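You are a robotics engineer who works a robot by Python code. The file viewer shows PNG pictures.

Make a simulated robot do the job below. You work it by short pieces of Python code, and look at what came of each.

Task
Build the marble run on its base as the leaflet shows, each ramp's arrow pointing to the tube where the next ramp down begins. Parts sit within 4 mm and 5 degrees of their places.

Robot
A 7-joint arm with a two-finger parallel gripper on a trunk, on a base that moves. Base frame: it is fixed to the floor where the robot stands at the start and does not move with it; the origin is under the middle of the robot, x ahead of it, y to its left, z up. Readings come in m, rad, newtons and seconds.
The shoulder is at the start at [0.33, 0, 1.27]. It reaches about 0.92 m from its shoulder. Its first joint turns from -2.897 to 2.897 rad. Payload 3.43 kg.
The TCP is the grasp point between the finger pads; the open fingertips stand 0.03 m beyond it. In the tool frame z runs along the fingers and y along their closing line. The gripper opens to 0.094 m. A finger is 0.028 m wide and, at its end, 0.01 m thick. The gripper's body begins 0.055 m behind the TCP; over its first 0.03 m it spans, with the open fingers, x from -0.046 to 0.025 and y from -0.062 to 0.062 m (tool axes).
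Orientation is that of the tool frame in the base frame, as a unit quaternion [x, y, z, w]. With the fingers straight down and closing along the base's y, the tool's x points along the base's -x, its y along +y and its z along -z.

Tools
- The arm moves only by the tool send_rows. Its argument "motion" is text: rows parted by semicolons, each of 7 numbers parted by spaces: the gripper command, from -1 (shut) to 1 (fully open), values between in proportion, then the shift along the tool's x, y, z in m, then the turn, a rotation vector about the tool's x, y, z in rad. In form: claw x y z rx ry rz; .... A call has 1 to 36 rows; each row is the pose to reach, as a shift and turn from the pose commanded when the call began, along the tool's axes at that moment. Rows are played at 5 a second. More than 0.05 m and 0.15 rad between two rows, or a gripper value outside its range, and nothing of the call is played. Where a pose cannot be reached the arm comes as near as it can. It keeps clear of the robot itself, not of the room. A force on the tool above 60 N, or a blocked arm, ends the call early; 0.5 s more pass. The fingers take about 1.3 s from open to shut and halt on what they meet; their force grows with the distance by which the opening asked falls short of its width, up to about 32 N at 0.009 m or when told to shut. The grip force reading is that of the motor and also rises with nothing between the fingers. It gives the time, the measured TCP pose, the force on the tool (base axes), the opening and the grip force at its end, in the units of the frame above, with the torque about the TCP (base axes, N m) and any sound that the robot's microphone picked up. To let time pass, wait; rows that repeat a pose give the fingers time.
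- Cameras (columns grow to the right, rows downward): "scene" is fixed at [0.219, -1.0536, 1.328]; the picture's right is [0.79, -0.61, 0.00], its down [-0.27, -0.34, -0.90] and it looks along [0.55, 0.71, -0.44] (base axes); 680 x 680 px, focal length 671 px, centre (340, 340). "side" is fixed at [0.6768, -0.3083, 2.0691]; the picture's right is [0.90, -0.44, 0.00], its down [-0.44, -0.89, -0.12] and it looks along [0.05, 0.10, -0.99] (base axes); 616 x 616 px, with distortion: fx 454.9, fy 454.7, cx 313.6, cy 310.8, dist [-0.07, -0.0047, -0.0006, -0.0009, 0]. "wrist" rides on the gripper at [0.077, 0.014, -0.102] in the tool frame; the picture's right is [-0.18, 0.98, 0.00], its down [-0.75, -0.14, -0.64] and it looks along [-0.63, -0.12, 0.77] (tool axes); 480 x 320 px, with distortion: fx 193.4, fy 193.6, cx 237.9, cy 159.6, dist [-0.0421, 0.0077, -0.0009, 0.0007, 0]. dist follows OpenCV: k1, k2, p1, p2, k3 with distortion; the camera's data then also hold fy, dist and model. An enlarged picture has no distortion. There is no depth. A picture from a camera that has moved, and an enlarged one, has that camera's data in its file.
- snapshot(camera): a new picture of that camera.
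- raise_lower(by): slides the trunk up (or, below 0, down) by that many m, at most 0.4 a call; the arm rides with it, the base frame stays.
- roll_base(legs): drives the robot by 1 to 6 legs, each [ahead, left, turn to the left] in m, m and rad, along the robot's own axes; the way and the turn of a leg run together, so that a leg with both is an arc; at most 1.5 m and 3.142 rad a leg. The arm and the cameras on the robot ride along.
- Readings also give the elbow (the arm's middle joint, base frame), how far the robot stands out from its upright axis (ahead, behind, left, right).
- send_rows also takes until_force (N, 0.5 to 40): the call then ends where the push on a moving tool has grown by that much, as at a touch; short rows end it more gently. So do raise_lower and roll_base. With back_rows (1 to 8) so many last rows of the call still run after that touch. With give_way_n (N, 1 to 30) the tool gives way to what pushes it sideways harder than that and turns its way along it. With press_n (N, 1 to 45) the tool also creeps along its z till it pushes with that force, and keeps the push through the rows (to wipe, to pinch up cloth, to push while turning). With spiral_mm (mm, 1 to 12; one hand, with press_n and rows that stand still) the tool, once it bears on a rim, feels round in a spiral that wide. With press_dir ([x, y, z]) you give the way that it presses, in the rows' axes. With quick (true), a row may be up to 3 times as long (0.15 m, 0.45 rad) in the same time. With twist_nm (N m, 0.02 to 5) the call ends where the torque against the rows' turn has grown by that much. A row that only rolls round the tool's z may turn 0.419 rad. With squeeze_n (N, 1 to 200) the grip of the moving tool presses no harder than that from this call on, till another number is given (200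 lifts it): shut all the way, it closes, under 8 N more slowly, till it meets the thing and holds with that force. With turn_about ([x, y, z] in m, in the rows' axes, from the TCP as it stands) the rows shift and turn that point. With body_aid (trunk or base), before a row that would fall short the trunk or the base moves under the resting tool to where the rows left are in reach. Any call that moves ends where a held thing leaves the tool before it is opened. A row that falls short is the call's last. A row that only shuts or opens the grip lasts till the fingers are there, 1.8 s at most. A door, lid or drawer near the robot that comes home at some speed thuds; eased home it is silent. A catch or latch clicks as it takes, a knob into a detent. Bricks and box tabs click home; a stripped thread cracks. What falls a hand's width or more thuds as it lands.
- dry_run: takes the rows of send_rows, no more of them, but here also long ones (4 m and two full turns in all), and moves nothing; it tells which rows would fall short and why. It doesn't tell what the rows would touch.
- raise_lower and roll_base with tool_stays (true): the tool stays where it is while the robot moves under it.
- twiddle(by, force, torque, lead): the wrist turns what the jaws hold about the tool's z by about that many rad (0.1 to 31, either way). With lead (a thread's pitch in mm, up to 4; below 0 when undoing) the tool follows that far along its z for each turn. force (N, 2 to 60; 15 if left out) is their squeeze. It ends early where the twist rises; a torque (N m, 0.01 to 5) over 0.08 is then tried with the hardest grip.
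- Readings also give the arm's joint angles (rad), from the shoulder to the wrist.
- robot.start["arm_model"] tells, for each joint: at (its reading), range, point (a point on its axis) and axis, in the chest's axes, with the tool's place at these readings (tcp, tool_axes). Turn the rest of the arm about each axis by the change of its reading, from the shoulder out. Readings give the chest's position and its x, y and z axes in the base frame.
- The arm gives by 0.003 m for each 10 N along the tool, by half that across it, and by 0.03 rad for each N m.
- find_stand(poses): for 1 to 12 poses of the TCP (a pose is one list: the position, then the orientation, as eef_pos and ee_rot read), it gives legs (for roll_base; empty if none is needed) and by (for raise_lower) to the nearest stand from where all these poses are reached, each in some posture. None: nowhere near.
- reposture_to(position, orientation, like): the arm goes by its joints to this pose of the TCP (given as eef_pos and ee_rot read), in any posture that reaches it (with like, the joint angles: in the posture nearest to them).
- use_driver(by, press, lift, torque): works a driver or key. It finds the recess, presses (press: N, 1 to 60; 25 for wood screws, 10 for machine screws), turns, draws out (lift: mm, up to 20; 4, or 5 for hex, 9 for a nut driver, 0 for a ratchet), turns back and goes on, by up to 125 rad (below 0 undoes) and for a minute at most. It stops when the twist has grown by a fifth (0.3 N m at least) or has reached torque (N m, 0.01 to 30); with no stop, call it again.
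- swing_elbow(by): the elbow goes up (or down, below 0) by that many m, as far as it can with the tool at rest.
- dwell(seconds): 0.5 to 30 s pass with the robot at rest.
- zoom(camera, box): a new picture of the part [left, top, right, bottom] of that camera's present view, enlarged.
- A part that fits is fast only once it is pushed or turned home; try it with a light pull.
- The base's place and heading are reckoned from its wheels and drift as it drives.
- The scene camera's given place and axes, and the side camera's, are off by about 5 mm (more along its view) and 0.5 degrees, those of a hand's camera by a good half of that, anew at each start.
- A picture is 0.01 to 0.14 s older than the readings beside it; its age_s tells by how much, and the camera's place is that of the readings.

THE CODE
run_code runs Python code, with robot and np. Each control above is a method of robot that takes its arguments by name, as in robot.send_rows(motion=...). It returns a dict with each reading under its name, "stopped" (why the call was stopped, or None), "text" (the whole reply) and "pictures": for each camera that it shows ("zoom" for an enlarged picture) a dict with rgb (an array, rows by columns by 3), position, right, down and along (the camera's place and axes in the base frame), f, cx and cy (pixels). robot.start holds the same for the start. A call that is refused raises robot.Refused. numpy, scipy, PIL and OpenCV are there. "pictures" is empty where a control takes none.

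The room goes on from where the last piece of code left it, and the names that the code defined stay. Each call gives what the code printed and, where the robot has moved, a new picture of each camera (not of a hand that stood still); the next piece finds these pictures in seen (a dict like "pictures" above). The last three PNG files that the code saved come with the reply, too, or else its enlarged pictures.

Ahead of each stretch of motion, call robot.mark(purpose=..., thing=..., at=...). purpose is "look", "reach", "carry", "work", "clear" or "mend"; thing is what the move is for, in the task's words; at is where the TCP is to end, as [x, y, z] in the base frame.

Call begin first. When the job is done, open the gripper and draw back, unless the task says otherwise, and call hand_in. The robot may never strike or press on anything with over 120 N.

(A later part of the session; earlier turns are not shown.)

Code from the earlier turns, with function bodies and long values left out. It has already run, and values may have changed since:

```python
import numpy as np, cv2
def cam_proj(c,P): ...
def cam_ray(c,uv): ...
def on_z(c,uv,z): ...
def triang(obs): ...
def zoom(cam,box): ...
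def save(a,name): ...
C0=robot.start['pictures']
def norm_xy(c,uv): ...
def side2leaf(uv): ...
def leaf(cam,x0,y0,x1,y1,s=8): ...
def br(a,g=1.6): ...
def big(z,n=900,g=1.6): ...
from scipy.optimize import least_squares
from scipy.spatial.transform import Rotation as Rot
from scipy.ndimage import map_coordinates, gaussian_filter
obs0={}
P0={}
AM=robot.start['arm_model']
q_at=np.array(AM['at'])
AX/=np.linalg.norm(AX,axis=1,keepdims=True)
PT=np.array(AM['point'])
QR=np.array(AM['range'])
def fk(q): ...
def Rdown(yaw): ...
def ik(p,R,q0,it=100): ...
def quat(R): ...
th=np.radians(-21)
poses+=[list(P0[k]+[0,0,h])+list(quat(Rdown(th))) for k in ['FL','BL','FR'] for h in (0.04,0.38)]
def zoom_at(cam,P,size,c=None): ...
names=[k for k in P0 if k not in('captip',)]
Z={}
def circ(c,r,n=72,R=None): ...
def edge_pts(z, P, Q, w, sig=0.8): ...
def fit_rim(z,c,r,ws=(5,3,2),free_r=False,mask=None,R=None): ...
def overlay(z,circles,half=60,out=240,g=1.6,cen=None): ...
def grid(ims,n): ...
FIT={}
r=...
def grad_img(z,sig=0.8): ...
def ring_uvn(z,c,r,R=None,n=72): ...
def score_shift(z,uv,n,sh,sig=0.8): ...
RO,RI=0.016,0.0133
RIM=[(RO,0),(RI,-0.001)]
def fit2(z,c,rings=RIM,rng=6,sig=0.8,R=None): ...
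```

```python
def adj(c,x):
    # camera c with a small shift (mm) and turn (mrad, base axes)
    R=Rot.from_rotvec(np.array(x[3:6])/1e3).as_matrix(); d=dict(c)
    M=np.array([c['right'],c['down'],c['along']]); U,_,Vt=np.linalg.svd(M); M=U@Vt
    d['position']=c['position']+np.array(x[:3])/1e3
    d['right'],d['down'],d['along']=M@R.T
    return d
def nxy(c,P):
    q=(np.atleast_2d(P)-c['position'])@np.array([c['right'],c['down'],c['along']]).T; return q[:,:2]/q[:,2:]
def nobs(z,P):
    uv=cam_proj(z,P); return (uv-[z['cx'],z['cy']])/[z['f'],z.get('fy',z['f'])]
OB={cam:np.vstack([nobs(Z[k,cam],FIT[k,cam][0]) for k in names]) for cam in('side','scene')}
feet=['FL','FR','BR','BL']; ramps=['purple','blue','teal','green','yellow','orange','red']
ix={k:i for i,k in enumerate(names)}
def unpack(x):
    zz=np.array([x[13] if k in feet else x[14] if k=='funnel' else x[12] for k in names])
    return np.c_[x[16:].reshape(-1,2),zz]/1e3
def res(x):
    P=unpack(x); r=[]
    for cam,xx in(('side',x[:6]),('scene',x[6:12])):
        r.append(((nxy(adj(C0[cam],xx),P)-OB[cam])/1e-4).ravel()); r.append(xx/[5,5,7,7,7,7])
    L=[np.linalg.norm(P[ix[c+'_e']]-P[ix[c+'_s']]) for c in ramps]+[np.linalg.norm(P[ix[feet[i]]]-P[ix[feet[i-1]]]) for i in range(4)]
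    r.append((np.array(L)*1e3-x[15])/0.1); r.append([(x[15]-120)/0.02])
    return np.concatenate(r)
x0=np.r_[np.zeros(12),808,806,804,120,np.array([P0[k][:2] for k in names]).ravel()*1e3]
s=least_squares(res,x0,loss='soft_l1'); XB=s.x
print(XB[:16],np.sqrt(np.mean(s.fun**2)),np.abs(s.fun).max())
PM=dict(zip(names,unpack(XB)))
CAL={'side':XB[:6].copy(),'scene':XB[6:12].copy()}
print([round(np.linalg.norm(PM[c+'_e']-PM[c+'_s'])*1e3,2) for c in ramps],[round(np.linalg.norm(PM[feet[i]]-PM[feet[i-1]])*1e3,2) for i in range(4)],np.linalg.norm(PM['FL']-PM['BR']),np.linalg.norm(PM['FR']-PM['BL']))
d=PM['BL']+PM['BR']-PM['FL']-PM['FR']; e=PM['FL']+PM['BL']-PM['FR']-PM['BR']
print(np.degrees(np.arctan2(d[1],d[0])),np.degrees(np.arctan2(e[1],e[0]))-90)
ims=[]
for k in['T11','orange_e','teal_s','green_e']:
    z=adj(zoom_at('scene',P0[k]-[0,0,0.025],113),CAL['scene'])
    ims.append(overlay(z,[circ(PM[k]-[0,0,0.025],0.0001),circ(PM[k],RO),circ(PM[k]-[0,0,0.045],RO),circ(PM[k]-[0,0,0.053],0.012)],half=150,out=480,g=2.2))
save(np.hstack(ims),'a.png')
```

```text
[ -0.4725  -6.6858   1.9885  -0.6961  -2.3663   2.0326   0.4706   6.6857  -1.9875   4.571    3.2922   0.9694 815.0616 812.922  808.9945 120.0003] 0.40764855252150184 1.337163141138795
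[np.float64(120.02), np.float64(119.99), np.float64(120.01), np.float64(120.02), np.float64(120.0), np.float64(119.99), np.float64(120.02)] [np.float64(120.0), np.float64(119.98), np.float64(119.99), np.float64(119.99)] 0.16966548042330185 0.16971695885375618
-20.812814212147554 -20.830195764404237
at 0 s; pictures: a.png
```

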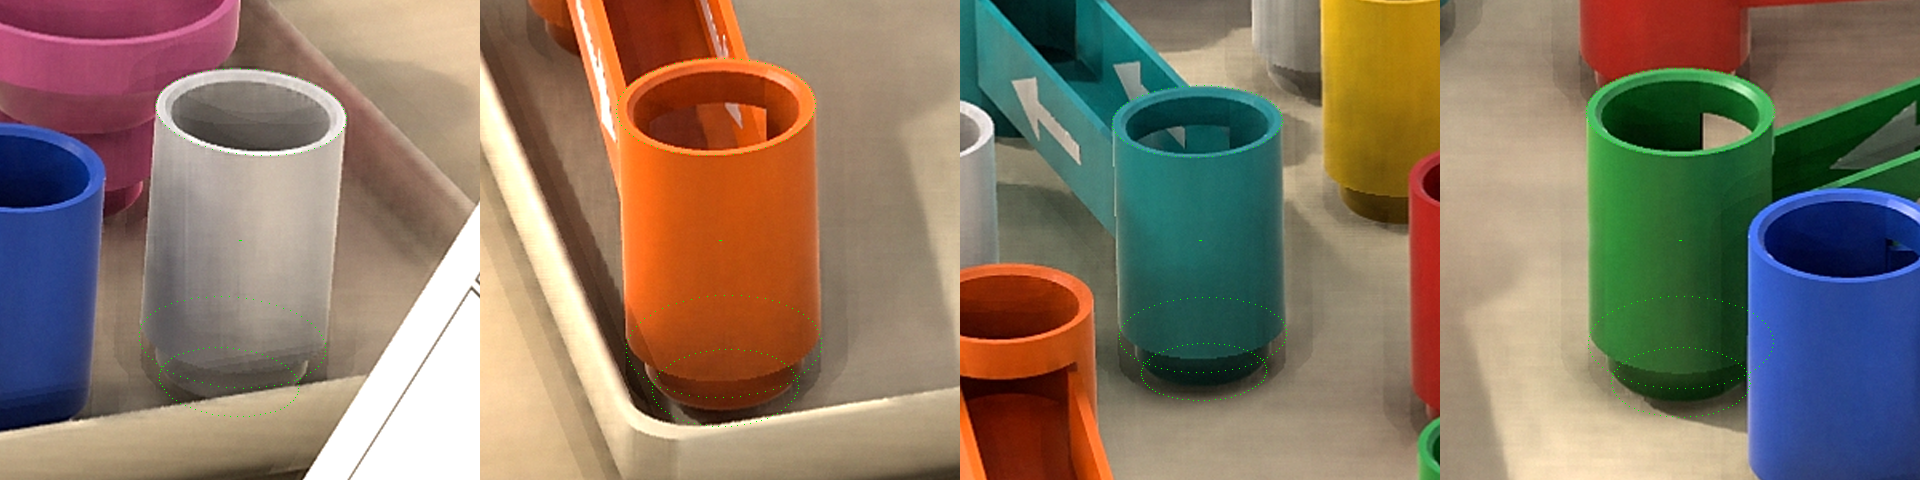

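```python
def near_half_scan(z,c,r,dzs):
    out=[]
    for dz in dzs:
        C=circ(c+[0,0,dz],r); uv,n=ring_uvn(z,c+[0,0,dz],r)
        v=z['position'][:2]-c[:2]; v/=np.linalg.norm(v); m=((C[:,:2]-c[:2])@v)>0.3*r
        out.append(score_shift(z,uv[m],n[m],np.zeros((1,2)))[0])
    return np.array(out)
for k in['T11','orange_e','teal_s','green_e','T9','yellow_e']:
    z=adj(Z[k,'scene'],CAL['scene']); dzs=-np.arange(0.036,0.046,0.0002)
    a=near_half_scan(z,PM[k],RO,dzs); dz2=-np.arange(0.047,0.056,0.0002); b=near_half_scan(z,PM[k],0.012,dz2)
    print(k,dzs[a.argmax()],dz2[b.argmax()])
# side-on flattened views, 1 px = 0.125 mm
def ortho(z,o,ex,ey,w,h,s=8000,g=1.8):
    X,Y=np.meshgrid(np.arange(int(w*s))/s,np.arange(int(h*s))/s)
    P=o+X.reshape(-1,1)*ex+Y.reshape(-1,1)*ey
    uv=cam_proj(z,P).astype(np.float32)-0.5
    return br(cv2.remap(z['rgb'],uv[:,0].reshape(X.shape),uv[:,1].reshape(X.shape),cv2.INTER_CUBIC),g)
z=adj(zoom('scene',[340,330,453,443]),CAL['scene'])
ex=PM['blue_e']-PM['blue_s'];ex/=np.linalg.norm(ex);ey=np.cross([0,0,1],ex)
im=ortho(z,PM['blue_s']-0.02*ex-0.0115*ey+[0,0,0.01],ex,np.array([0,0,-1.]),0.16,0.07)
z=adj(zoom('side',[335,290,437,392]),CAL['side'])
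im2=ortho(z,PM['blue_s']-0.02*ex+0.02*ey+[0,0,-0.015],ex,-ey,0.16,0.04)
save(np.vstack([im,im2]),'a.png')
TH=np.radians(-20.82); U=np.array([np.cos(TH),np.sin(TH),0]); V=np.array([-np.sin(TH),np.cos(TH),0])
for k in names: print(k,PM[k],np.round([PM[k]@U,PM[k]@V],4))
save(np.hstack([big(zoom('scene',[366,270,406,310]),600),big(zoom('side',[392,193,422,223]),600),big(zoom('scene',[415,330,465,380]),600)]),'b.png')
```

```text
T11 -0.04599999999999994 -0.04839999999999999
orange_e -0.04199999999999996 -0.05239999999999997
teal_s -0.04219999999999996 -0.04979999999999998
green_e -0.04199999999999996 -0.04979999999999998
T9 -0.04219999999999996 -0.05379999999999996
yellow_e -0.04239999999999996 -0.04999999999999998
purple_s [0.907  0.0327 0.8151] [0.8361 0.3529]
purple_e [ 1.0149 -0.0198  0.8151] [0.9557 0.3422]
teal_e [ 0.8851 -0.025   0.8151] [0.8362 0.2912]
teal_s [ 0.8498 -0.1398  0.8151] [0.844  0.1714]
yellow_e [ 0.9229 -0.1066  0.8151] [0.9006 0.2284]
yellow_s [ 1.0356 -0.1478  0.8151] [1.0205 0.2299]
red_s [ 0.8787 -0.194   0.8151] [0.8903 0.131 ]
red_e [ 0.9904 -0.2381  0.8151] [1.0103 0.1295]
green_e [ 0.816  -0.2794  0.8151] [0.862  0.0289]
green_s [ 0.9351 -0.294   0.8151] [0.9785 0.0576]
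blue_s [ 0.8107 -0.3303  0.8151] [ 0.8751 -0.0206]
blue_e [ 0.9203 -0.3791  0.8151] [ 0.9949 -0.0272]
orange_s [ 0.7783 -0.1811  0.8151] [0.7918 0.1073]
orange_e [ 0.7265 -0.2894  0.8151] [ 0.782  -0.0122]
T1 [ 1.069  -0.0151  0.8151] [1.0046 0.3658]
T2 [ 1.0191 -0.0728  0.8151] [0.9784 0.2942]
T3 [ 0.9467 -0.0496  0.8151] [0.9025 0.2901]
T4 [ 1.0962 -0.1196  0.8151] [1.0672 0.2778]
T5 [ 0.8313 -0.0306  0.8151] [0.7879 0.2668]
T6 [ 1.0846 -0.1881  0.8151] [1.0806 0.2097]
T7 [ 0.9516 -0.1731  0.8151] [0.951  0.1764]
T8 [ 1.0527 -0.2277  0.8151] [1.0649 0.1614]
T9 [ 0.8051 -0.1094  0.8151] [0.7914 0.1839]
T10 [ 1.0356 -0.2825  0.8151] [1.0684 0.104 ]
T11 [ 0.9668 -0.3901  0.8151] [ 1.0423 -0.021 ]
funnel [ 0.9912 -0.3269  0.809 ] [1.0427 0.0468]
FL [0.8931 0.3555 0.8129] [0.7084 0.6497]
BL [1.0053 0.3129 0.8129] [0.8284 0.6497]
FR [0.8504 0.2433 0.8129] [0.7084 0.5297]
BR [0.9626 0.2007 0.8129] [0.8284 0.5297]
at 0 s; pictures: a.png, b.png
```

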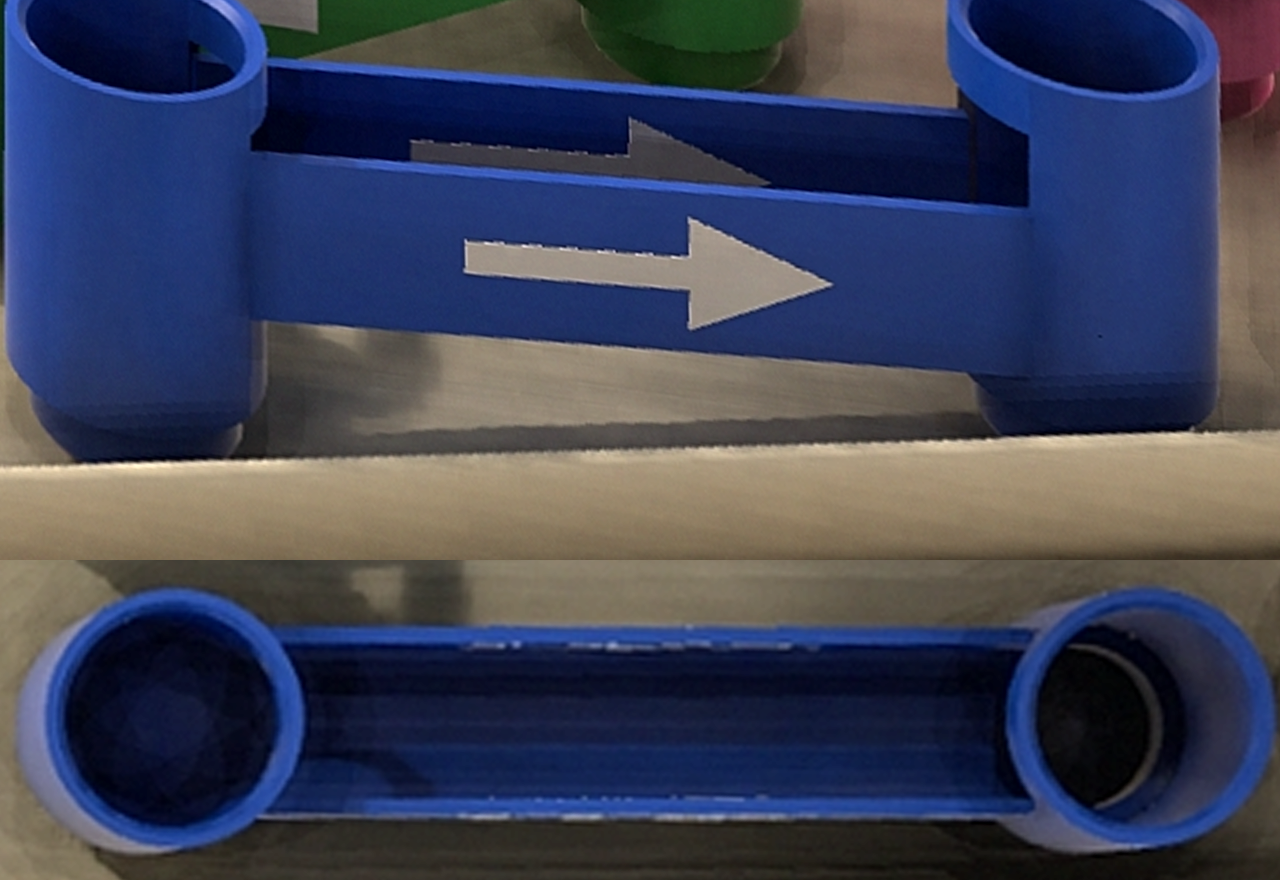

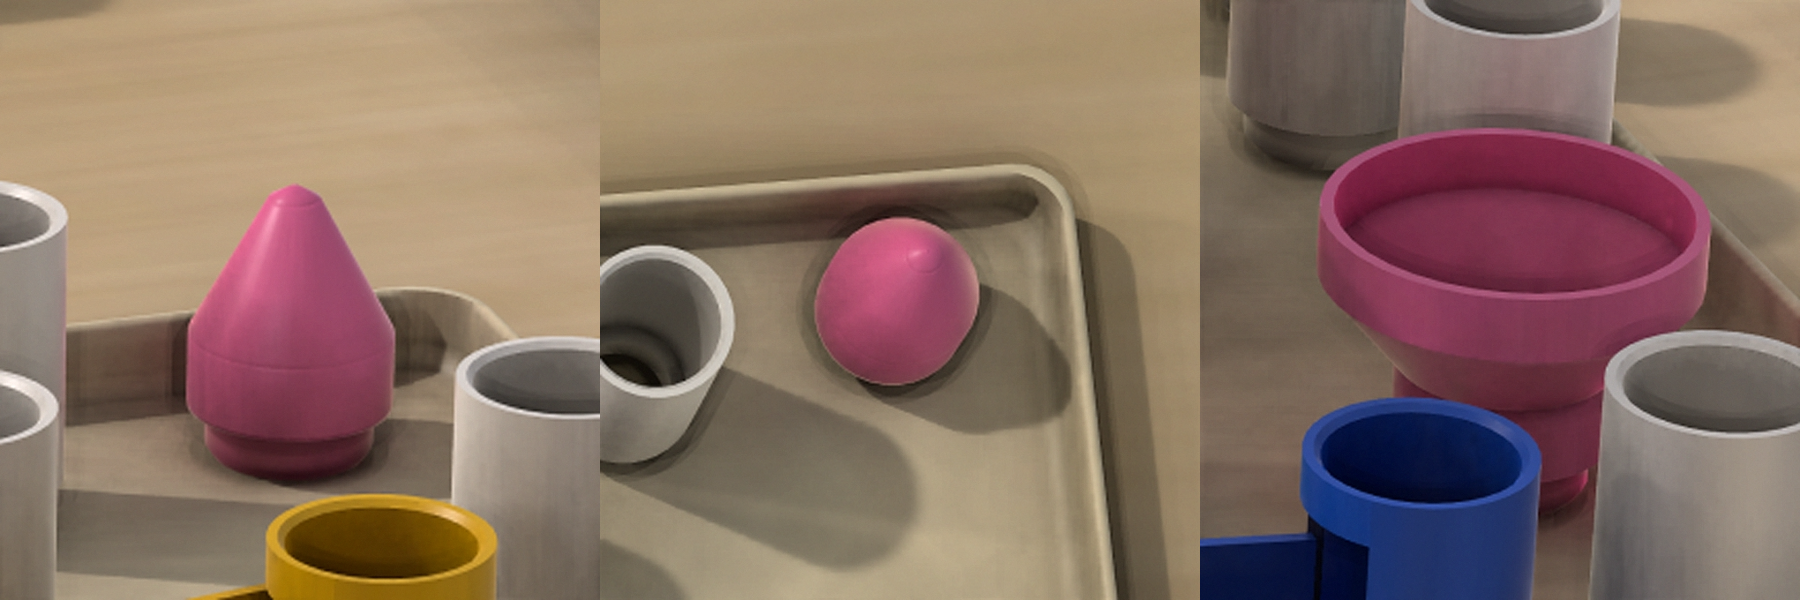

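```python
PM['cap']=triang([(adj(zoom('scene',[366,270,406,310]),CAL['scene']),np.array([295,184])*680/600),(adj(zoom('side',[392,193,422,223]),CAL['side']),np.array([926-600,251])*616/600)])[0]
print('cap',PM['cap'],PM['cap']@U,PM['cap']@V)
def Rpsi(psi): return Rdown(TH+np.radians(psi))
q0=np.array(robot.start['joint angles'])
def family(p,R,qs):
    out=[]
    for q3 in np.arange(-0.4,1.7,0.2):
        def f(x):
            q=np.r_[x[:2],q3,x[2:]];pp,RR,_,_=fk(q);return np.r_[p-pp,Rot.from_matrix(R@RR.T).as_rotvec()*0.3]
        az=np.arctan2(p[1],p[0]);g=np.array([-az-q3*0.9,1.5,1.5,-q3*1.2,-1.2,0.])
        s=least_squares(f,g,bounds=(np.delete(QR[:,0],2),np.delete(QR[:,1],2)))
        if s.cost<1e-8: q=np.r_[s.x[:2],q3,s.x[2:]];out.append((q,fk(q)[2][3]))
    return out
for d,hz in[(0.26,1.27),(0.26,1.38)]:
    S=np.array([0.332+d,0,hz]);print('stand',S)
    for k,dz,psi in[('T11',0,0),('cap',0,0),('T6',0,0),('orange_e',0,-94),('T9',0,0),('FL',0.04,0),('BL',0.04,90),('FR',0.17,0),('FR',0.34,0),('FL',0.37,0)]:
        F=family(PM[k]+[0,0,dz]-S,Rpsi(psi),q0)
        print(k,dz,len(F),*( [np.round(F[i][0],2).tolist()+['el']+np.round(F[i][1]+S,2).tolist() for i in (len(F)//2,-1)] if F else []))
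```

```text
cap [ 1.1274 -0.0244  0.8088] 1.0624523087650768 0.3778804209248643
stand [0.592 0.    1.27 ]
T11 0 11 [0.33, 0.61, 0.6, 1.28, -0.34, -1.79, -0.56, 'el', 0.81, -0.1, 0.98] [0.11, 1.1, 1.6, 1.16, -1.15, -1.36, -0.95, 'el', 0.92, -0.07, 1.1]
cap 0 11 [-0.44, 0.59, 0.6, 1.3, -0.33, -1.79, 0.21, 'el', 0.81, 0.08, 0.98] [-0.66, 1.09, 1.6, 1.17, -1.13, -1.36, -0.2, 'el', 0.87, 0.17, 1.1]
T6 0 11 [-0.13, 0.56, 0.6, 1.35, -0.32, -1.82, -0.11, 'el', 0.82, 0.01, 0.97] [-0.37, 1.09, 1.6, 1.22, -1.12, -1.39, -0.54, 'el', 0.91, 0.08, 1.1]
orange_e 0 1 [-0.28, -0.34, 1.0, 2.21, 0.32, -2.0, 1.45, 'el', 0.5, -0.06, 0.91] [-0.28, -0.34, 1.0, 2.21, 0.32, -2.0, 1.45, 'el', 0.5, -0.06, 0.91]
T9 0 2 [-0.69, -0.55, 0.6, 2.42, 0.32, -1.93, 0.64, 'el', 0.48, -0.12, 0.94] [-0.69, -0.55, 0.6, 2.42, 0.32, -1.93, 0.64, 'el', 0.48, -0.12, 0.94]
FL 0.04 5 [-1.75, 0.71, 1.2, 1.61, -0.68, -1.84, 0.8, 'el', 0.58, 0.25, 1.0] [-1.77, 1.06, 1.6, 1.56, -1.06, -1.54, 0.56, 'el', 0.56, 0.32, 1.09]
BL 0.04 11 [-1.16, 0.57, 0.6, 1.46, -0.33, -1.93, -0.69, 'el', 0.7, 0.2, 0.97] [-1.42, 1.14, 1.6, 1.34, -1.15, -1.45, -1.16, 'el', 0.68, 0.33, 1.11]
FR 0.17 2 [-1.82, 1.26, 1.6, 2.08, -1.29, -1.7, 0.12, 'el', 0.54, 0.35, 1.16] [-1.82, 1.26, 1.6, 2.08, -1.29, -1.7, 0.12, 'el', 0.54, 0.35, 1.16]
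FR 0.34 3 [-1.8, 1.69, 1.4, 2.08, -1.76, -1.66, 0.06, 'el', 0.55, 0.37, 1.32] [-1.83, 1.98, 1.6, 2.09, -1.92, -1.35, 0.16, 'el', 0.54, 0.34, 1.42]
FL 0.37 3 [-1.74, 1.72, 1.4, 1.66, -1.73, -1.73, 0.41, 'el', 0.57, 0.37, 1.33] [-1.76, 1.92, 1.6, 1.67, -1.91, -1.51, 0.47, 'el', 0.56, 0.35, 1.4]
stand [0.592 0.    1.38 ]
T11 0 11 [0.39, 0.59, 0.6, 0.95, -0.32, -1.47, -0.51, 'el', 0.8, -0.11, 1.09] [0.24, 0.97, 1.6, 0.82, -1.12, -1.15, -0.8, 'el', 0.88, -0.11, 1.17]
cap 0 11 [-0.37, 0.58, 0.6, 0.96, -0.32, -1.46, 0.25, 'el', 0.81, 0.06, 1.09] [-0.53, 0.95, 1.6, 0.83, -1.1, -1.15, -0.04, 'el', 0.87, 0.12, 1.16]
T6 0 11 [-0.08, 0.54, 0.6, 1.04, -0.3, -1.5, -0.07, 'el', 0.81, -0.0, 1.08] [-0.26, 0.94, 1.6, 0.91, -1.07, -1.18, -0.4, 'el', 0.89, 0.04, 1.16]
orange_e 0 7 [0.7, -0.16, 0.2, 1.88, 0.03, -1.72, 1.11, 'el', 0.57, 0.01, 1.01] [-0.14, -0.35, 0.8, 1.92, 0.25, -1.67, 1.4, 'el', 0.5, -0.04, 1.02]
T9 0 5 [0.2, -0.37, 0.0, 2.05, 0.0, -1.68, 0.16, 'el', 0.49, 0.02, 1.02] [-0.47, -0.5, 0.4, 2.09, 0.19, -1.63, 0.49, 'el', 0.47, -0.08, 1.04]
FL 0.04 11 [-1.45, 0.33, 0.6, 1.46, -0.19, -1.74, 1.21, 'el', 0.63, 0.15, 1.04] [-1.75, 0.86, 1.6, 1.34, -0.88, -1.4, 0.7, 'el', 0.58, 0.28, 1.14]
BL 0.04 11 [-1.14, 0.51, 0.6, 1.22, -0.28, -1.64, -0.63, 'el', 0.7, 0.18, 1.07] [-1.35, 0.97, 1.6, 1.09, -1.04, -1.28, -1.03, 'el', 0.69, 0.29, 1.17]
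FR 0.17 1 [-1.96, 0.81, 1.6, 2.0, -0.85, -1.84, 0.41, 'el', 0.53, 0.26, 1.12] [-1.96, 0.81, 1.6, 2.0, -0.85, -1.84, 0.41, 'el', 0.53, 0.26, 1.12]
FR 0.34 2 [-1.8, 1.52, 1.6, 2.11, -1.51, -1.57, 0.05, 'el', 0.55, 0.37, 1.36] [-1.8, 1.52, 1.6, 2.11, -1.51, -1.57, 0.05, 'el', 0.55, 0.37, 1.36]
FL 0.37 3 [-1.74, 1.42, 1.4, 1.72, -1.44, -1.76, 0.41, 'el', 0.57, 0.37, 1.33] [-1.75, 1.62, 1.6, 1.72, -1.62, -1.53, 0.4, 'el', 0.56, 0.37, 1.4]
at 0 s; pictures: 107_zoom.png, 108_zoom.png
```

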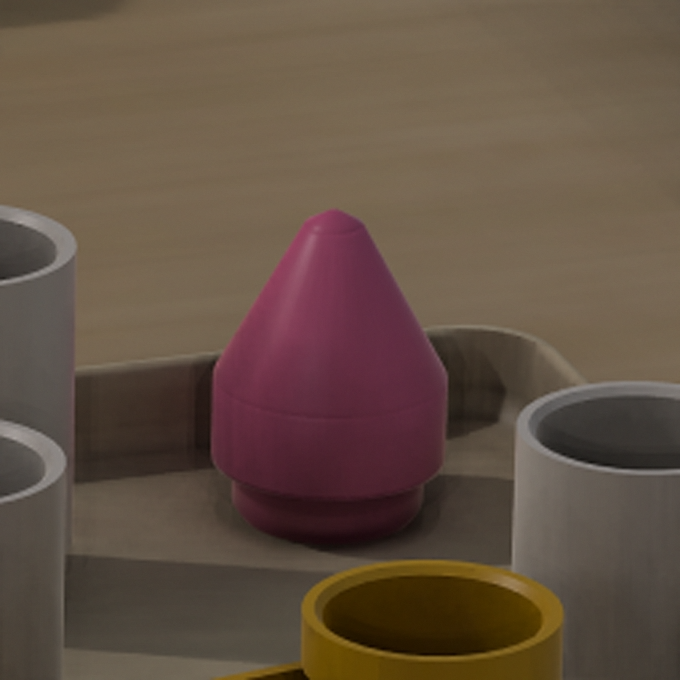

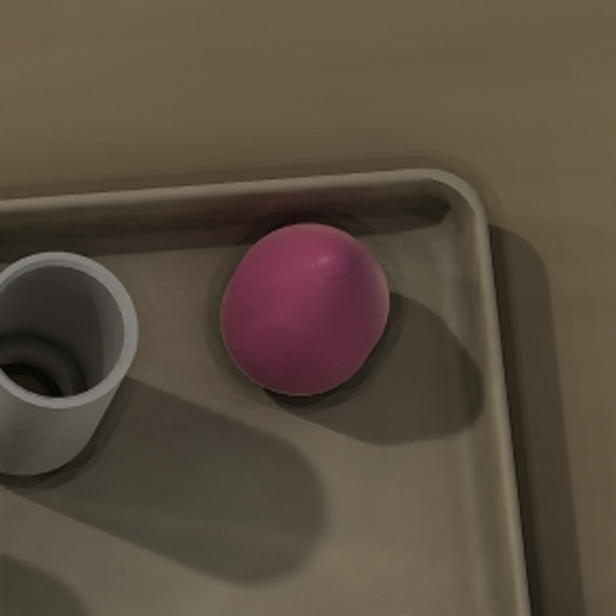

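```python
def family(p,R):
    out=[];g=None
    az=np.arctan2(p[1],p[0])
    for q3 in [1.6,1.8,2.0,2.2,2.4]:
        def f(x):
            q=np.r_[x[:2],q3,x[2:]];pp,RR,_,_=fk(q);return np.r_[p-pp,Rot.from_matrix(R@RR.T).as_rotvec()*0.3]
        if g is None:g=np.array([np.clip(-az-0.9,-2.8,2.8),1.2,1.6,-1.3,-1.4,0.])
        s=least_squares(f,g,bounds=(np.delete(QR[:,0],2),np.delete(QR[:,1],2)))
        if s.cost<1e-8: g=s.x;q=np.r_[s.x[:2],q3,s.x[2:]];out.append((q,fk(q)[2][3]))
    return out
for d,hz in[(0.245,1.27),(0.245,1.37)]:
    S=np.array([0.332+d,0,hz]);print('stand',S)
    for k,dz,psi in[('T11',0,0),('cap',-0.01,0),('T6',0,0),('red_s',0,0),('orange_e',0,-94),('T9',0,0),('T5',0.05,0),('T3',0.35,0),('FL',0.04,0),('BL',0.04,90),('FR',0.17,0),('FL',0.37,0)]:
        F=family(PM[k]+[0,0,dz]-S,Rpsi(psi))
        print(k,dz,len(F),*( [np.round(F[i][0],2).tolist()+['el']+np.round(F[i][1]+S,2).tolist() for i in (0,-1)] if F else []))
```

```text
stand [0.577 0.    1.27 ]
T11 0 5 [0.12, 1.12, 1.6, 1.1, -1.17, -1.35, -0.91, 'el', 0.9, -0.08, 1.11] [0.32, 1.54, 2.4, 1.1, -1.99, -0.83, -0.91, 'el', 0.92, -0.14, 1.23]
cap -0.01 5 [-0.61, 1.09, 1.6, 1.07, -1.16, -1.32, -0.15, 'el', 0.87, 0.16, 1.1] [-0.42, 1.5, 2.4, 1.07, -1.98, -0.83, -0.15, 'el', 0.92, 0.13, 1.22]
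T6 0 5 [-0.34, 1.1, 1.6, 1.15, -1.15, -1.36, -0.5, 'el', 0.9, 0.07, 1.1] [-0.13, 1.55, 2.4, 1.15, -1.96, -0.82, -0.51, 'el', 0.95, 0.02, 1.23]
red_s 0 5 [-0.73, 0.6, 1.6, 1.91, -0.63, -1.83, -0.7, 'el', 0.76, 0.11, 0.96] [-0.11, 1.63, 2.4, 1.83, -1.38, -0.76, -1.4, 'el', 0.95, 0.02, 1.26]
orange_e 0 4 [-0.24, 0.78, 1.8, 1.99, -0.77, -1.71, 0.22, 'el', 0.83, 0.02, 1.0] [0.38, 1.62, 2.4, 1.93, -1.27, -0.79, -0.41, 'el', 0.91, -0.16, 1.26]
T9 0 2 [-0.65, 1.29, 2.2, 2.14, -0.97, -1.24, -1.33, 'el', 0.87, 0.19, 1.15] [-0.36, 1.56, 2.4, 2.14, -1.03, -0.91, -1.62, 'el', 0.93, 0.1, 1.24]
T5 0.05 3 [-1.14, 1.15, 2.0, 2.24, -0.98, -1.53, -0.85, 'el', 0.75, 0.29, 1.11] [-0.62, 1.74, 2.4, 2.23, -1.13, -0.83, -1.34, 'el', 0.89, 0.19, 1.3]
T3 0.35 1 [-0.92, 2.0, 1.6, 2.02, -1.95, -1.37, -0.69, 'el', 0.81, 0.25, 1.42] [-0.92, 2.0, 1.6, 2.02, -1.95, -1.37, -0.69, 'el', 0.81, 0.25, 1.42]
FL 0.04 5 [-1.72, 1.07, 1.6, 1.52, -1.07, -1.52, 0.55, 'el', 0.57, 0.33, 1.09] [-1.42, 1.69, 2.4, 1.5, -1.83, -0.77, 0.45, 'el', 0.66, 0.36, 1.29]
BL 0.04 5 [-1.37, 1.15, 1.6, 1.28, -1.18, -1.43, -1.15, 'el', 0.68, 0.32, 1.12] [-1.15, 1.65, 2.4, 1.28, -1.97, -0.82, -1.15, 'el', 0.75, 0.33, 1.27]
FR 0.17 5 [-1.78, 1.28, 1.6, 2.05, -1.3, -1.68, 0.1, 'el', 0.54, 0.35, 1.16] [-1.4, 2.13, 2.4, 2.05, -1.88, -0.64, 0.13, 'el', 0.66, 0.32, 1.44]
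FL 0.37 2 [-1.72, 1.91, 1.6, 1.63, -1.9, -1.52, 0.46, 'el', 0.56, 0.35, 1.39] [-1.71, 2.09, 1.8, 1.65, -2.09, -1.33, 0.55, 'el', 0.57, 0.33, 1.45]
stand [0.577 0.    1.37 ]
T11 0 5 [0.24, 0.99, 1.6, 0.79, -1.15, -1.16, -0.77, 'el', 0.87, -0.11, 1.17] [0.39, 1.29, 2.4, 0.8, -2.0, -0.79, -0.77, 'el', 0.89, -0.16, 1.24]
cap -0.01 5 [-0.47, 0.97, 1.6, 0.72, -1.17, -1.12, 0.01, 'el', 0.87, 0.11, 1.16] [-0.34, 1.24, 2.4, 0.73, -2.02, -0.79, 0.01, 'el', 0.91, 0.09, 1.22]
T6 0 5 [-0.23, 0.98, 1.6, 0.86, -1.11, -1.18, -0.37, 'el', 0.88, 0.03, 1.16] [-0.07, 1.3, 2.4, 0.85, -1.96, -0.78, -0.38, 'el', 0.93, -0.0, 1.24]
red_s 0 4 [-0.71, 0.66, 1.8, 1.66, -0.64, -1.5, -0.74, 'el', 0.77, 0.12, 1.07] [-0.13, 1.36, 2.4, 1.59, -1.24, -0.77, -1.33, 'el', 0.93, 0.02, 1.26]
orange_e 0 3 [-0.16, 0.84, 2.0, 1.73, -0.76, -1.37, 0.17, 'el', 0.85, 0.01, 1.11] [0.34, 1.34, 2.4, 1.69, -1.12, -0.82, -0.3, 'el', 0.9, -0.14, 1.26]
T9 0 2 [-0.97, 0.88, 2.2, 1.92, -0.69, -1.36, -0.92, 'el', 0.76, 0.21, 1.12] [-0.49, 1.24, 2.4, 1.89, -0.88, -0.98, -1.41, 'el', 0.89, 0.14, 1.22]
T5 0.05 2 [-1.09, 1.1, 2.2, 2.03, -0.85, -1.3, -0.83, 'el', 0.75, 0.27, 1.18] [-0.74, 1.4, 2.4, 2.01, -0.96, -0.95, -1.19, 'el', 0.86, 0.22, 1.28]
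T3 0.35 3 [-0.88, 1.61, 1.6, 2.05, -1.59, -1.53, -0.8, 'el', 0.84, 0.26, 1.38] [-0.79, 2.09, 2.0, 2.06, -1.9, -0.99, -0.69, 'el', 0.83, 0.21, 1.54]
FL 0.04 5 [-1.7, 0.9, 1.6, 1.32, -0.92, -1.39, 0.67, 'el', 0.58, 0.29, 1.14] [-1.4, 1.45, 2.4, 1.28, -1.71, -0.74, 0.49, 'el', 0.66, 0.35, 1.3]
BL 0.04 5 [-1.31, 1.0, 1.6, 1.05, -1.08, -1.28, -1.04, 'el', 0.69, 0.29, 1.17] [-1.1, 1.41, 2.4, 1.04, -1.9, -0.78, -1.08, 'el', 0.76, 0.31, 1.28]
FR 0.17 5 [-1.88, 0.89, 1.6, 1.97, -0.93, -1.79, 0.34, 'el', 0.53, 0.29, 1.14] [-1.4, 1.83, 2.4, 1.92, -1.56, -0.71, -0.06, 'el', 0.67, 0.36, 1.44]
FL 0.37 4 [-1.71, 1.65, 1.6, 1.68, -1.64, -1.53, 0.4, 'el', 0.56, 0.37, 1.4] [-1.56, 2.15, 2.2, 1.72, -2.18, -0.97, 0.6, 'el', 0.61, 0.32, 1.56]
at 0 s; pictures: none, as the robot has not moved
```

```python
LAST={}
def show(r,keys=('time_s','eef_pos','contact_force','wrist_torque','width','grip_force','joint angles','elbow','chest position')):
    print('stopped:',r['stopped'],*[f"{k}={np.round(r[k],4).tolist()}" for k in keys if k in r],sep=' | ')
robot.mark(purpose='reach',thing='first tube',at=[float(x) for x in PM['T5']])
r=robot.roll_base(legs=[[0.245,0,0]]);print(r['text'])
r=robot.raise_lower(by=0.09,tool_stays=True);print(r['text']); LAST=r
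```

```text
time_s: 3.9
eef_pos: [0.8473, 0.2477, 1.1935]
ee_rot: [0.0, 1.0, 0.0, -0.001]
contact_force: [-0.5, -0.8, -0.4]
wrist_torque: [-0.01, 0.0, -0.01]
width: 0.0939
grip_force: 0.1
joint angles: [-1.761, 1.799, 1.374, 1.988, -1.859, -1.655, -0.262]
elbow: [0.5359, 0.3605, 1.3605]
trunk travel left (down, up): [-0.466, 0.144]
robot x, y, heading: [0.241, 0.0034, -0.002]
stands out: [0.663, 0.45, 0.432, 0.29]
chest position: [0.5709, -0.0008, 1.2705]
chest axes: [[1.0, -0.0006, -0.0002], [0.0006, 1.0, -0.0001], [0.0002, 0.0001, 1.0]]
time_s: 5.7
eef_pos: [0.8445, 0.2463, 1.1941]
ee_rot: [0.0, 1.0, 0.0, -0.001]
contact_force: [0.6, -0.2, 0.5]
wrist_torque: [0.01, 0.02, 0.03]
width: 0.0939
grip_force: 0.1
joint angles: [-1.754, 1.682, 1.538, 2.047, -1.686, -1.548, -0.293]
elbow: [0.5361, 0.3683, 1.402]
trunk travel left (down, up): [-0.556, 0.054]
robot x, y, heading: [0.2405, 0.0034, -0.002]
stands out: [0.663, 0.45, 0.437, 0.29]
chest position: [0.5697, 0.0001, 1.3593]
chest axes: [[1.0, -0.0005, -0.0001], [0.0005, 1.0, -0.0001], [0.0001, 0.0001, 1.0]]
at 6 s; pictures: scene, wrist, side
```

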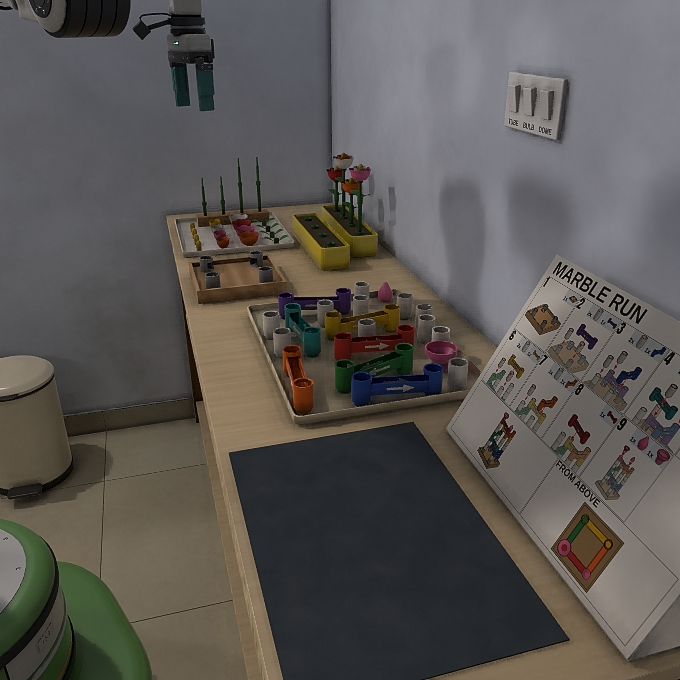

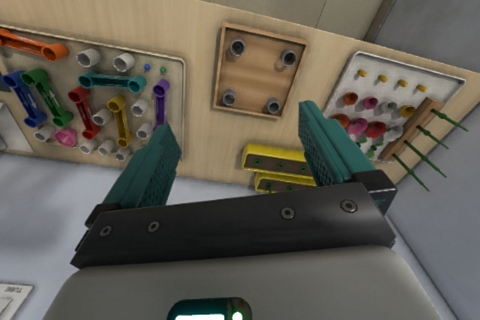

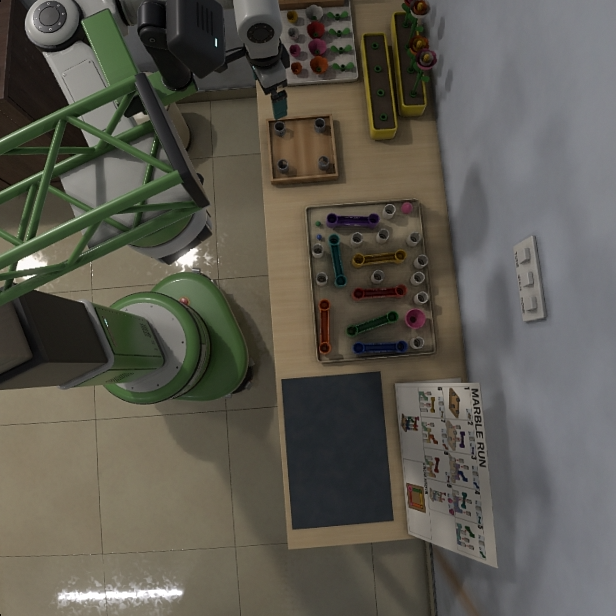

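```python
print(LAST['eef_pos'],LAST['ee_rot'],{a:b for a,b in seen['wrist'].items() if a!='rgb'})
def wsnap():
    r=robot.snapshot(camera='wrist'); return r['pictures']['wrist']
w=wsnap()
ks=['FL','FR','BR','BL','T5','T9','teal_e','teal_s','purple_s','yellow_e','T3','orange_s','red_s']
ims=[];WO=[]
for k in ks:
    z=zoom_at('wrist',PM[k],80,w)
    c,s=fit2(z,PM[k],rng=40,sig=1.0); print(k,(c-PM[k])*1e3,round(s,2))
    ims.append(overlay(z,[circ(c+[0,0,dz],r) for r,dz in RIM],half=70))
    WO.append((k,z,c))
print({a:b for a,b in z.items() if isinstance(a,str) and a!='rgb'},z['rgb'].shape)
save(grid(ims,7),'a.png')
```

```text
[0.8445, 0.2463, 1.1941] [0.0, 1.0, 0.0, -0.001] {'position': array([0.7699, 0.2617, 1.2939]), 'right': array([ 0.1826,  0.9832, -0.0016]), 'down': array([ 0.7549, -0.1391,  0.6409]), 'along': array([ 0.6298, -0.1183, -0.7677]), 'f': 193.4, 'cx': 237.9, 'cy': 159.6, 'fy': 193.6, 'dist': array([-0.0421,  0.0077, -0.0009,  0.0007,  0.    ]), 'model': 'radial', 'age_s': 0.094}
FL [-0.203   2.3864  0.    ] 1.07
FR [-0.6097  2.1745  0.    ] 1.05
BR [-0.5055  1.6472  0.    ] 1.07
BL [-0.1715  1.8635 -0.    ] 1.14
T5 [-1.4538  1.1381  0.    ] 1.11
T9 [-1.8096  0.8022  0.    ] 0.99
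teal_e [-1.1764  1.1406  0.    ] 1.08
teal_s [-1.5316  0.4209  0.    ] 1.17
purple_s [-0.8762  1.2241 -0.    ] 1.07
yellow_e [-1.2009  0.4064  0.    ] 1.15
T3 [-1.0387  0.8595  0.    ] 1.17
orange_s [-2.0967  0.1431  0.    ] 1.02
red_s [-1.5654 -0.3276  0.    ] 1.16
{'position': array([0.7699, 0.2617, 1.2939]), 'right': array([ 0.1826,  0.9832, -0.0016]), 'down': array([ 0.7549, -0.1391,  0.6409]), 'along': array([ 0.6298, -0.1183, -0.7677]), 'f': 1060.2, 'cx': 1172.4, 'cy': 512.5, 'age_s': 0.094} (320, 480, 3)
at 6 s; pictures: a.png
```

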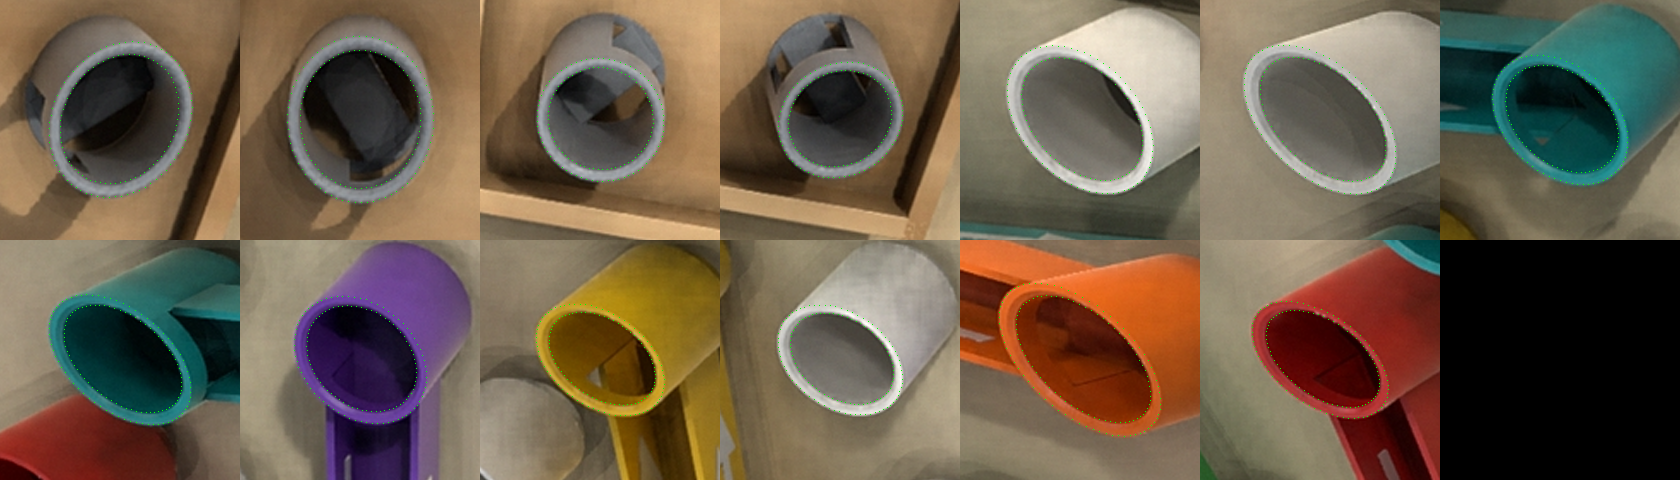

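```python
def pnp(obs,c0,prior=(20,20)):
    # obs: (map point, zoom picture, fitted point); gives the camera's pose in the map
    P=np.array([o[0] for o in obs]); N=np.vstack([nobs(o[1],o[2]) for o in obs])
    def f(x): return np.r_[((nxy(adj(c0,x),P)-N)/3e-4).ravel(),x[:3]/prior[0],x[3:]/prior[1]]
    s=least_squares(f,np.zeros(6),loss='soft_l1')
    return adj(c0,s.x),s.x,np.sqrt(np.mean(s.fun[:-6]**2))
wc,x,e=pnp([(PM[k],z,c) for k,z,c in WO],w); print(x,e)
VIEWS=[dict(obs=[(PM[k],nobs(z,c)[0]) for k,z,c in WO],cam={a:w[a] for a in('position','right','down','along')},eef=np.array(LAST['eef_pos']),rot=np.array(LAST['ee_rot']),pnp=wc)]
def fingers(p,R,wd):
    L=[]
    for sy in(-1,1):
        for a,b in[((-.014,wd/2,.03),(.014,wd/2,.03)),((-.014,wd/2,.03),(-.014,wd/2,-.03)),((.014,wd/2,.03),(.014,wd/2,-.03))]:
            t=np.linspace(0,1,25)[:,None]; Q=(np.array(a)*(1-t)+np.array(b)*t)*[1,sy,1]; L.append(p+Q@R.T)
    return np.vstack(L)
def ov2(z,pts,n=900,g=2.0):
    im=big(z,n,g); s=n/z['rgb'].shape[1]
    for p in cam_proj(z,pts): cv2.circle(im,(int(p[0]*s),int(p[1]*s)),1,(255,0,0),-1)
    return im
Rt=Rot.from_quat(LAST['ee_rot']).as_matrix(); pt=np.array(LAST['eef_pos'])
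F=fingers(pt,Rt,0.0939)
za=adj(zoom_at('scene',pt,80),CAL['scene']); zb_=adj(zoom_at('side',pt,70),CAL['side'])
save(np.hstack([ov2(za,F),ov2(zb_,F)]),'a.png')
pt2=w['position']-Rt@[0.077,0.014,-0.102]; print(pt2-pt)
F2=fingers(pt2,Rt,0.0939)
zl=zoom('wrist',[85,110,235,210]); zr=zoom('wrist',[255,90,405,190])
save(np.hstack([ov2(zl,F2),ov2(zr,F2)]),'b.png')
```

```text
[ 0.2138 -3.9738 -1.1573  3.0367 -1.1122  3.1785] 0.5047426810673487
[ 0.0022  0.0014 -0.0024]
at 6 s; pictures: a.png, b.png
```

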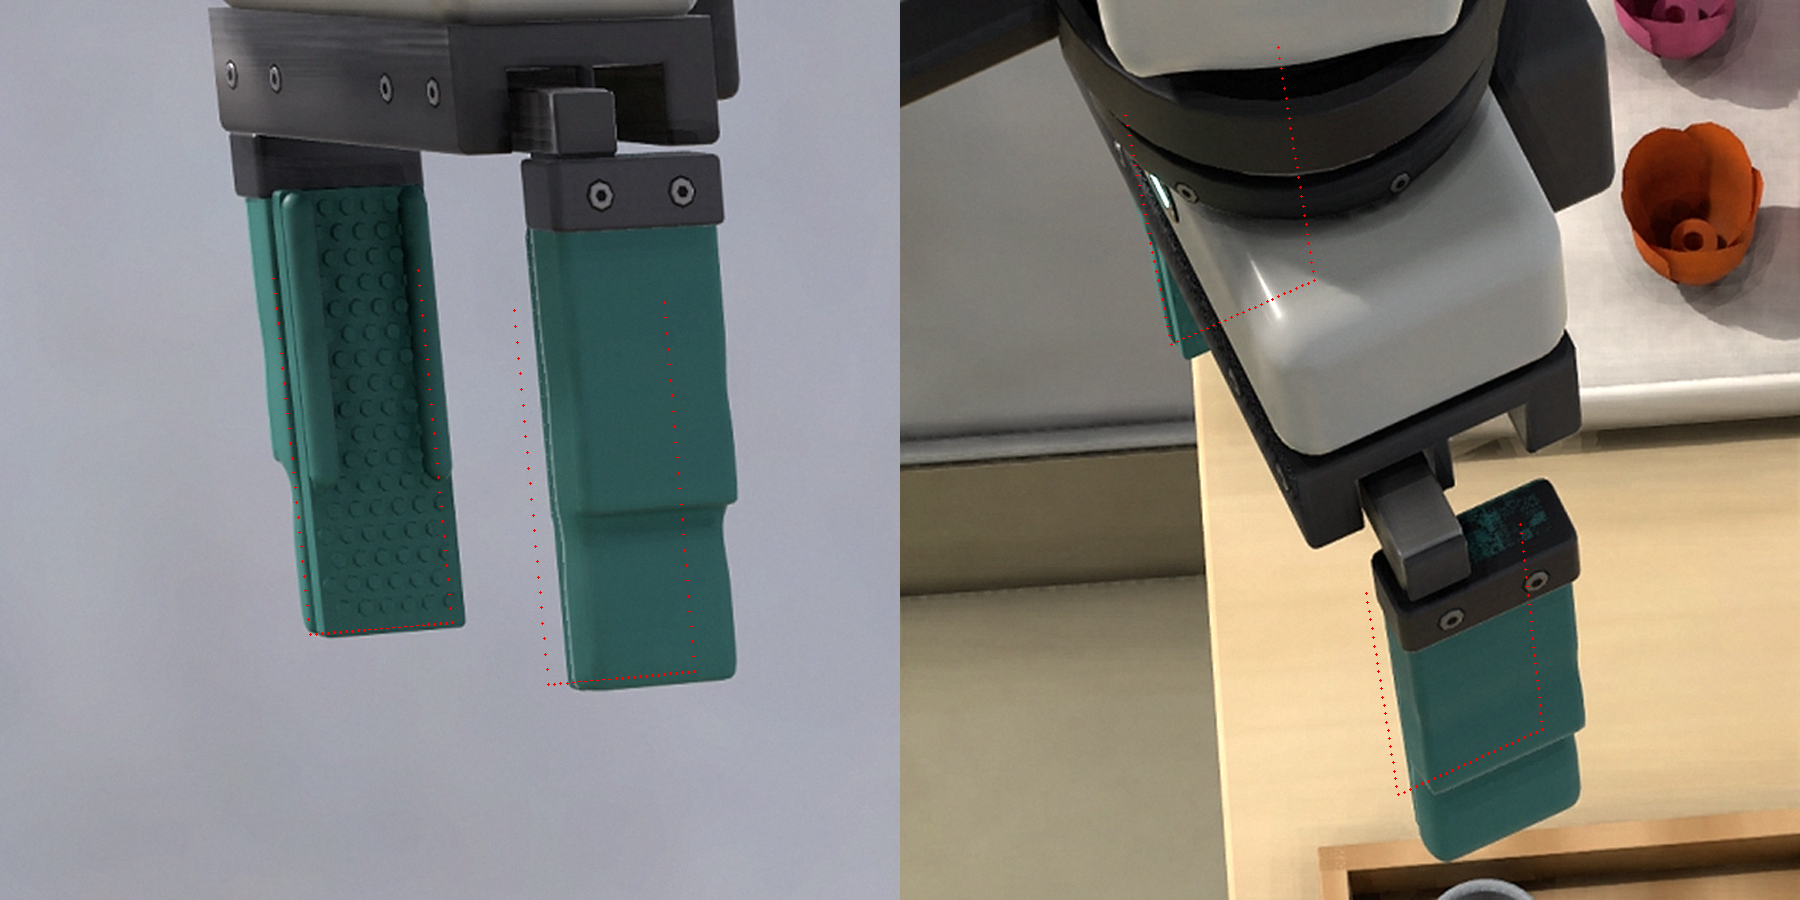

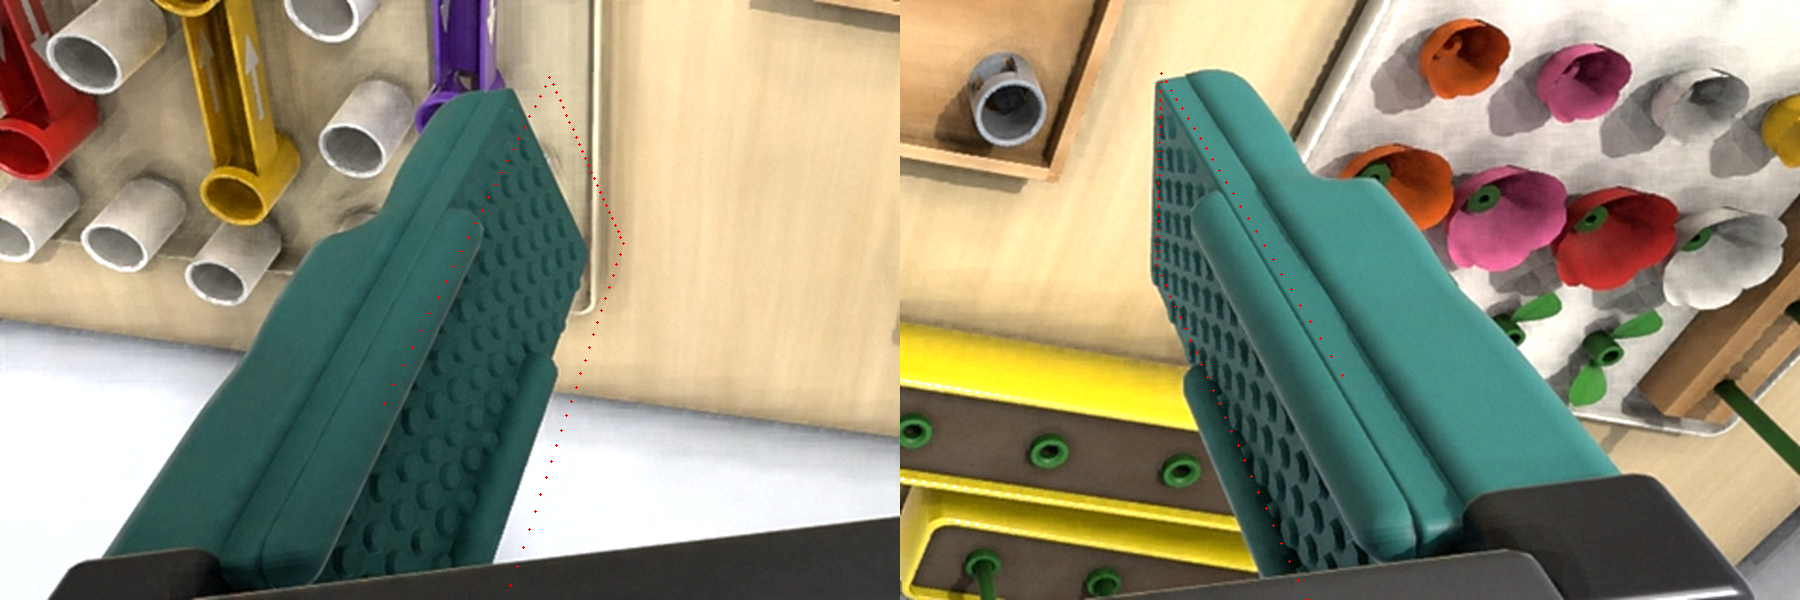

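```python
def recam(z,c):
    d=dict(z)
    for a in('position','right','down','along'): d[a]=c[a]
    return d
fo=[(recam(zl,wc),(515,92),(1,-1,0)),(recam(zl,wc),(588,252),(-1,-1,0)),(recam(zr,wc),(257,81),(1,1,0)),(recam(zr,wc),(252,272),(-1,1,0)),
    (za,(320,637),(1,1,0)),(za,(466,627),(-1,1,0)),(za,(570,686),(1,-1,0)),(za,(737,678),(-1,-1,1)),(zb_,(541,866),(1,-1,1)),(zb_,(684,803),(-1,-1,1))]
def f(x):
    R=Rot.from_rotvec(x[3:6]/1e3).as_matrix()@Rt; p=pt+x[:3]/1e3; r=[]
    for z,uv,(sx,sy,o) in fo:
        P=p+R@np.array([sx*x[7],sy*(x[6]+o*x[8]),30])/1e3
        d=cam_ray(z,np.array(uv)*z['rgb'].shape[1]/900)[0]
        r.append(np.cross(d,P-z['position'])*1e3/(0.3 if not o else 0.6))
    return np.r_[np.concatenate(r),x[3:5]/2,x[5]/5,(x[7]-14)/0.3,(x[8]-10)/1.5]
s=least_squares(f,np.r_[np.zeros(6),49,14,10],loss='soft_l1');print(s.x,np.round(s.fun,1))
Rtool=Rot.from_rotvec(s.x[3:6]/1e3).as_matrix()@Rt; ptool=pt+s.x[:3]/1e3
def camR(c): return np.array([c['right'],c['down'],c['along']]).T
HE_t=Rtool.T@(wc['position']-ptool); HE_R=Rtool.T@camR(wc); print(HE_t,HE_R.T)
```

```text
[ 1.1652 -4.4087 -0.0206 -1.4086  0.2114 -2.0677 48.0916 13.7275  9.6563] [-0.   2.4 -1.2  0.4 -0.2  0.4  0.   0.7  0.2  0.1  0.4  0.2  0.2 -0.6 -3.7  1.2 -0.6  0.1 -0.4  0.2 -0.2 -0.5  0.1 -1.   0.  -0.3 -0.2  0.4 -0.2 -0.  -0.7
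  0.1 -0.4 -0.9 -0.2]
[ 0.0758  0.0155 -0.0985] [[-0.1774  0.9841 -0.0033]
 [-0.7535 -0.138  -0.6427]
 [-0.633  -0.1115  0.7661]]
at 6 s; pictures: none, as the robot has not moved
```

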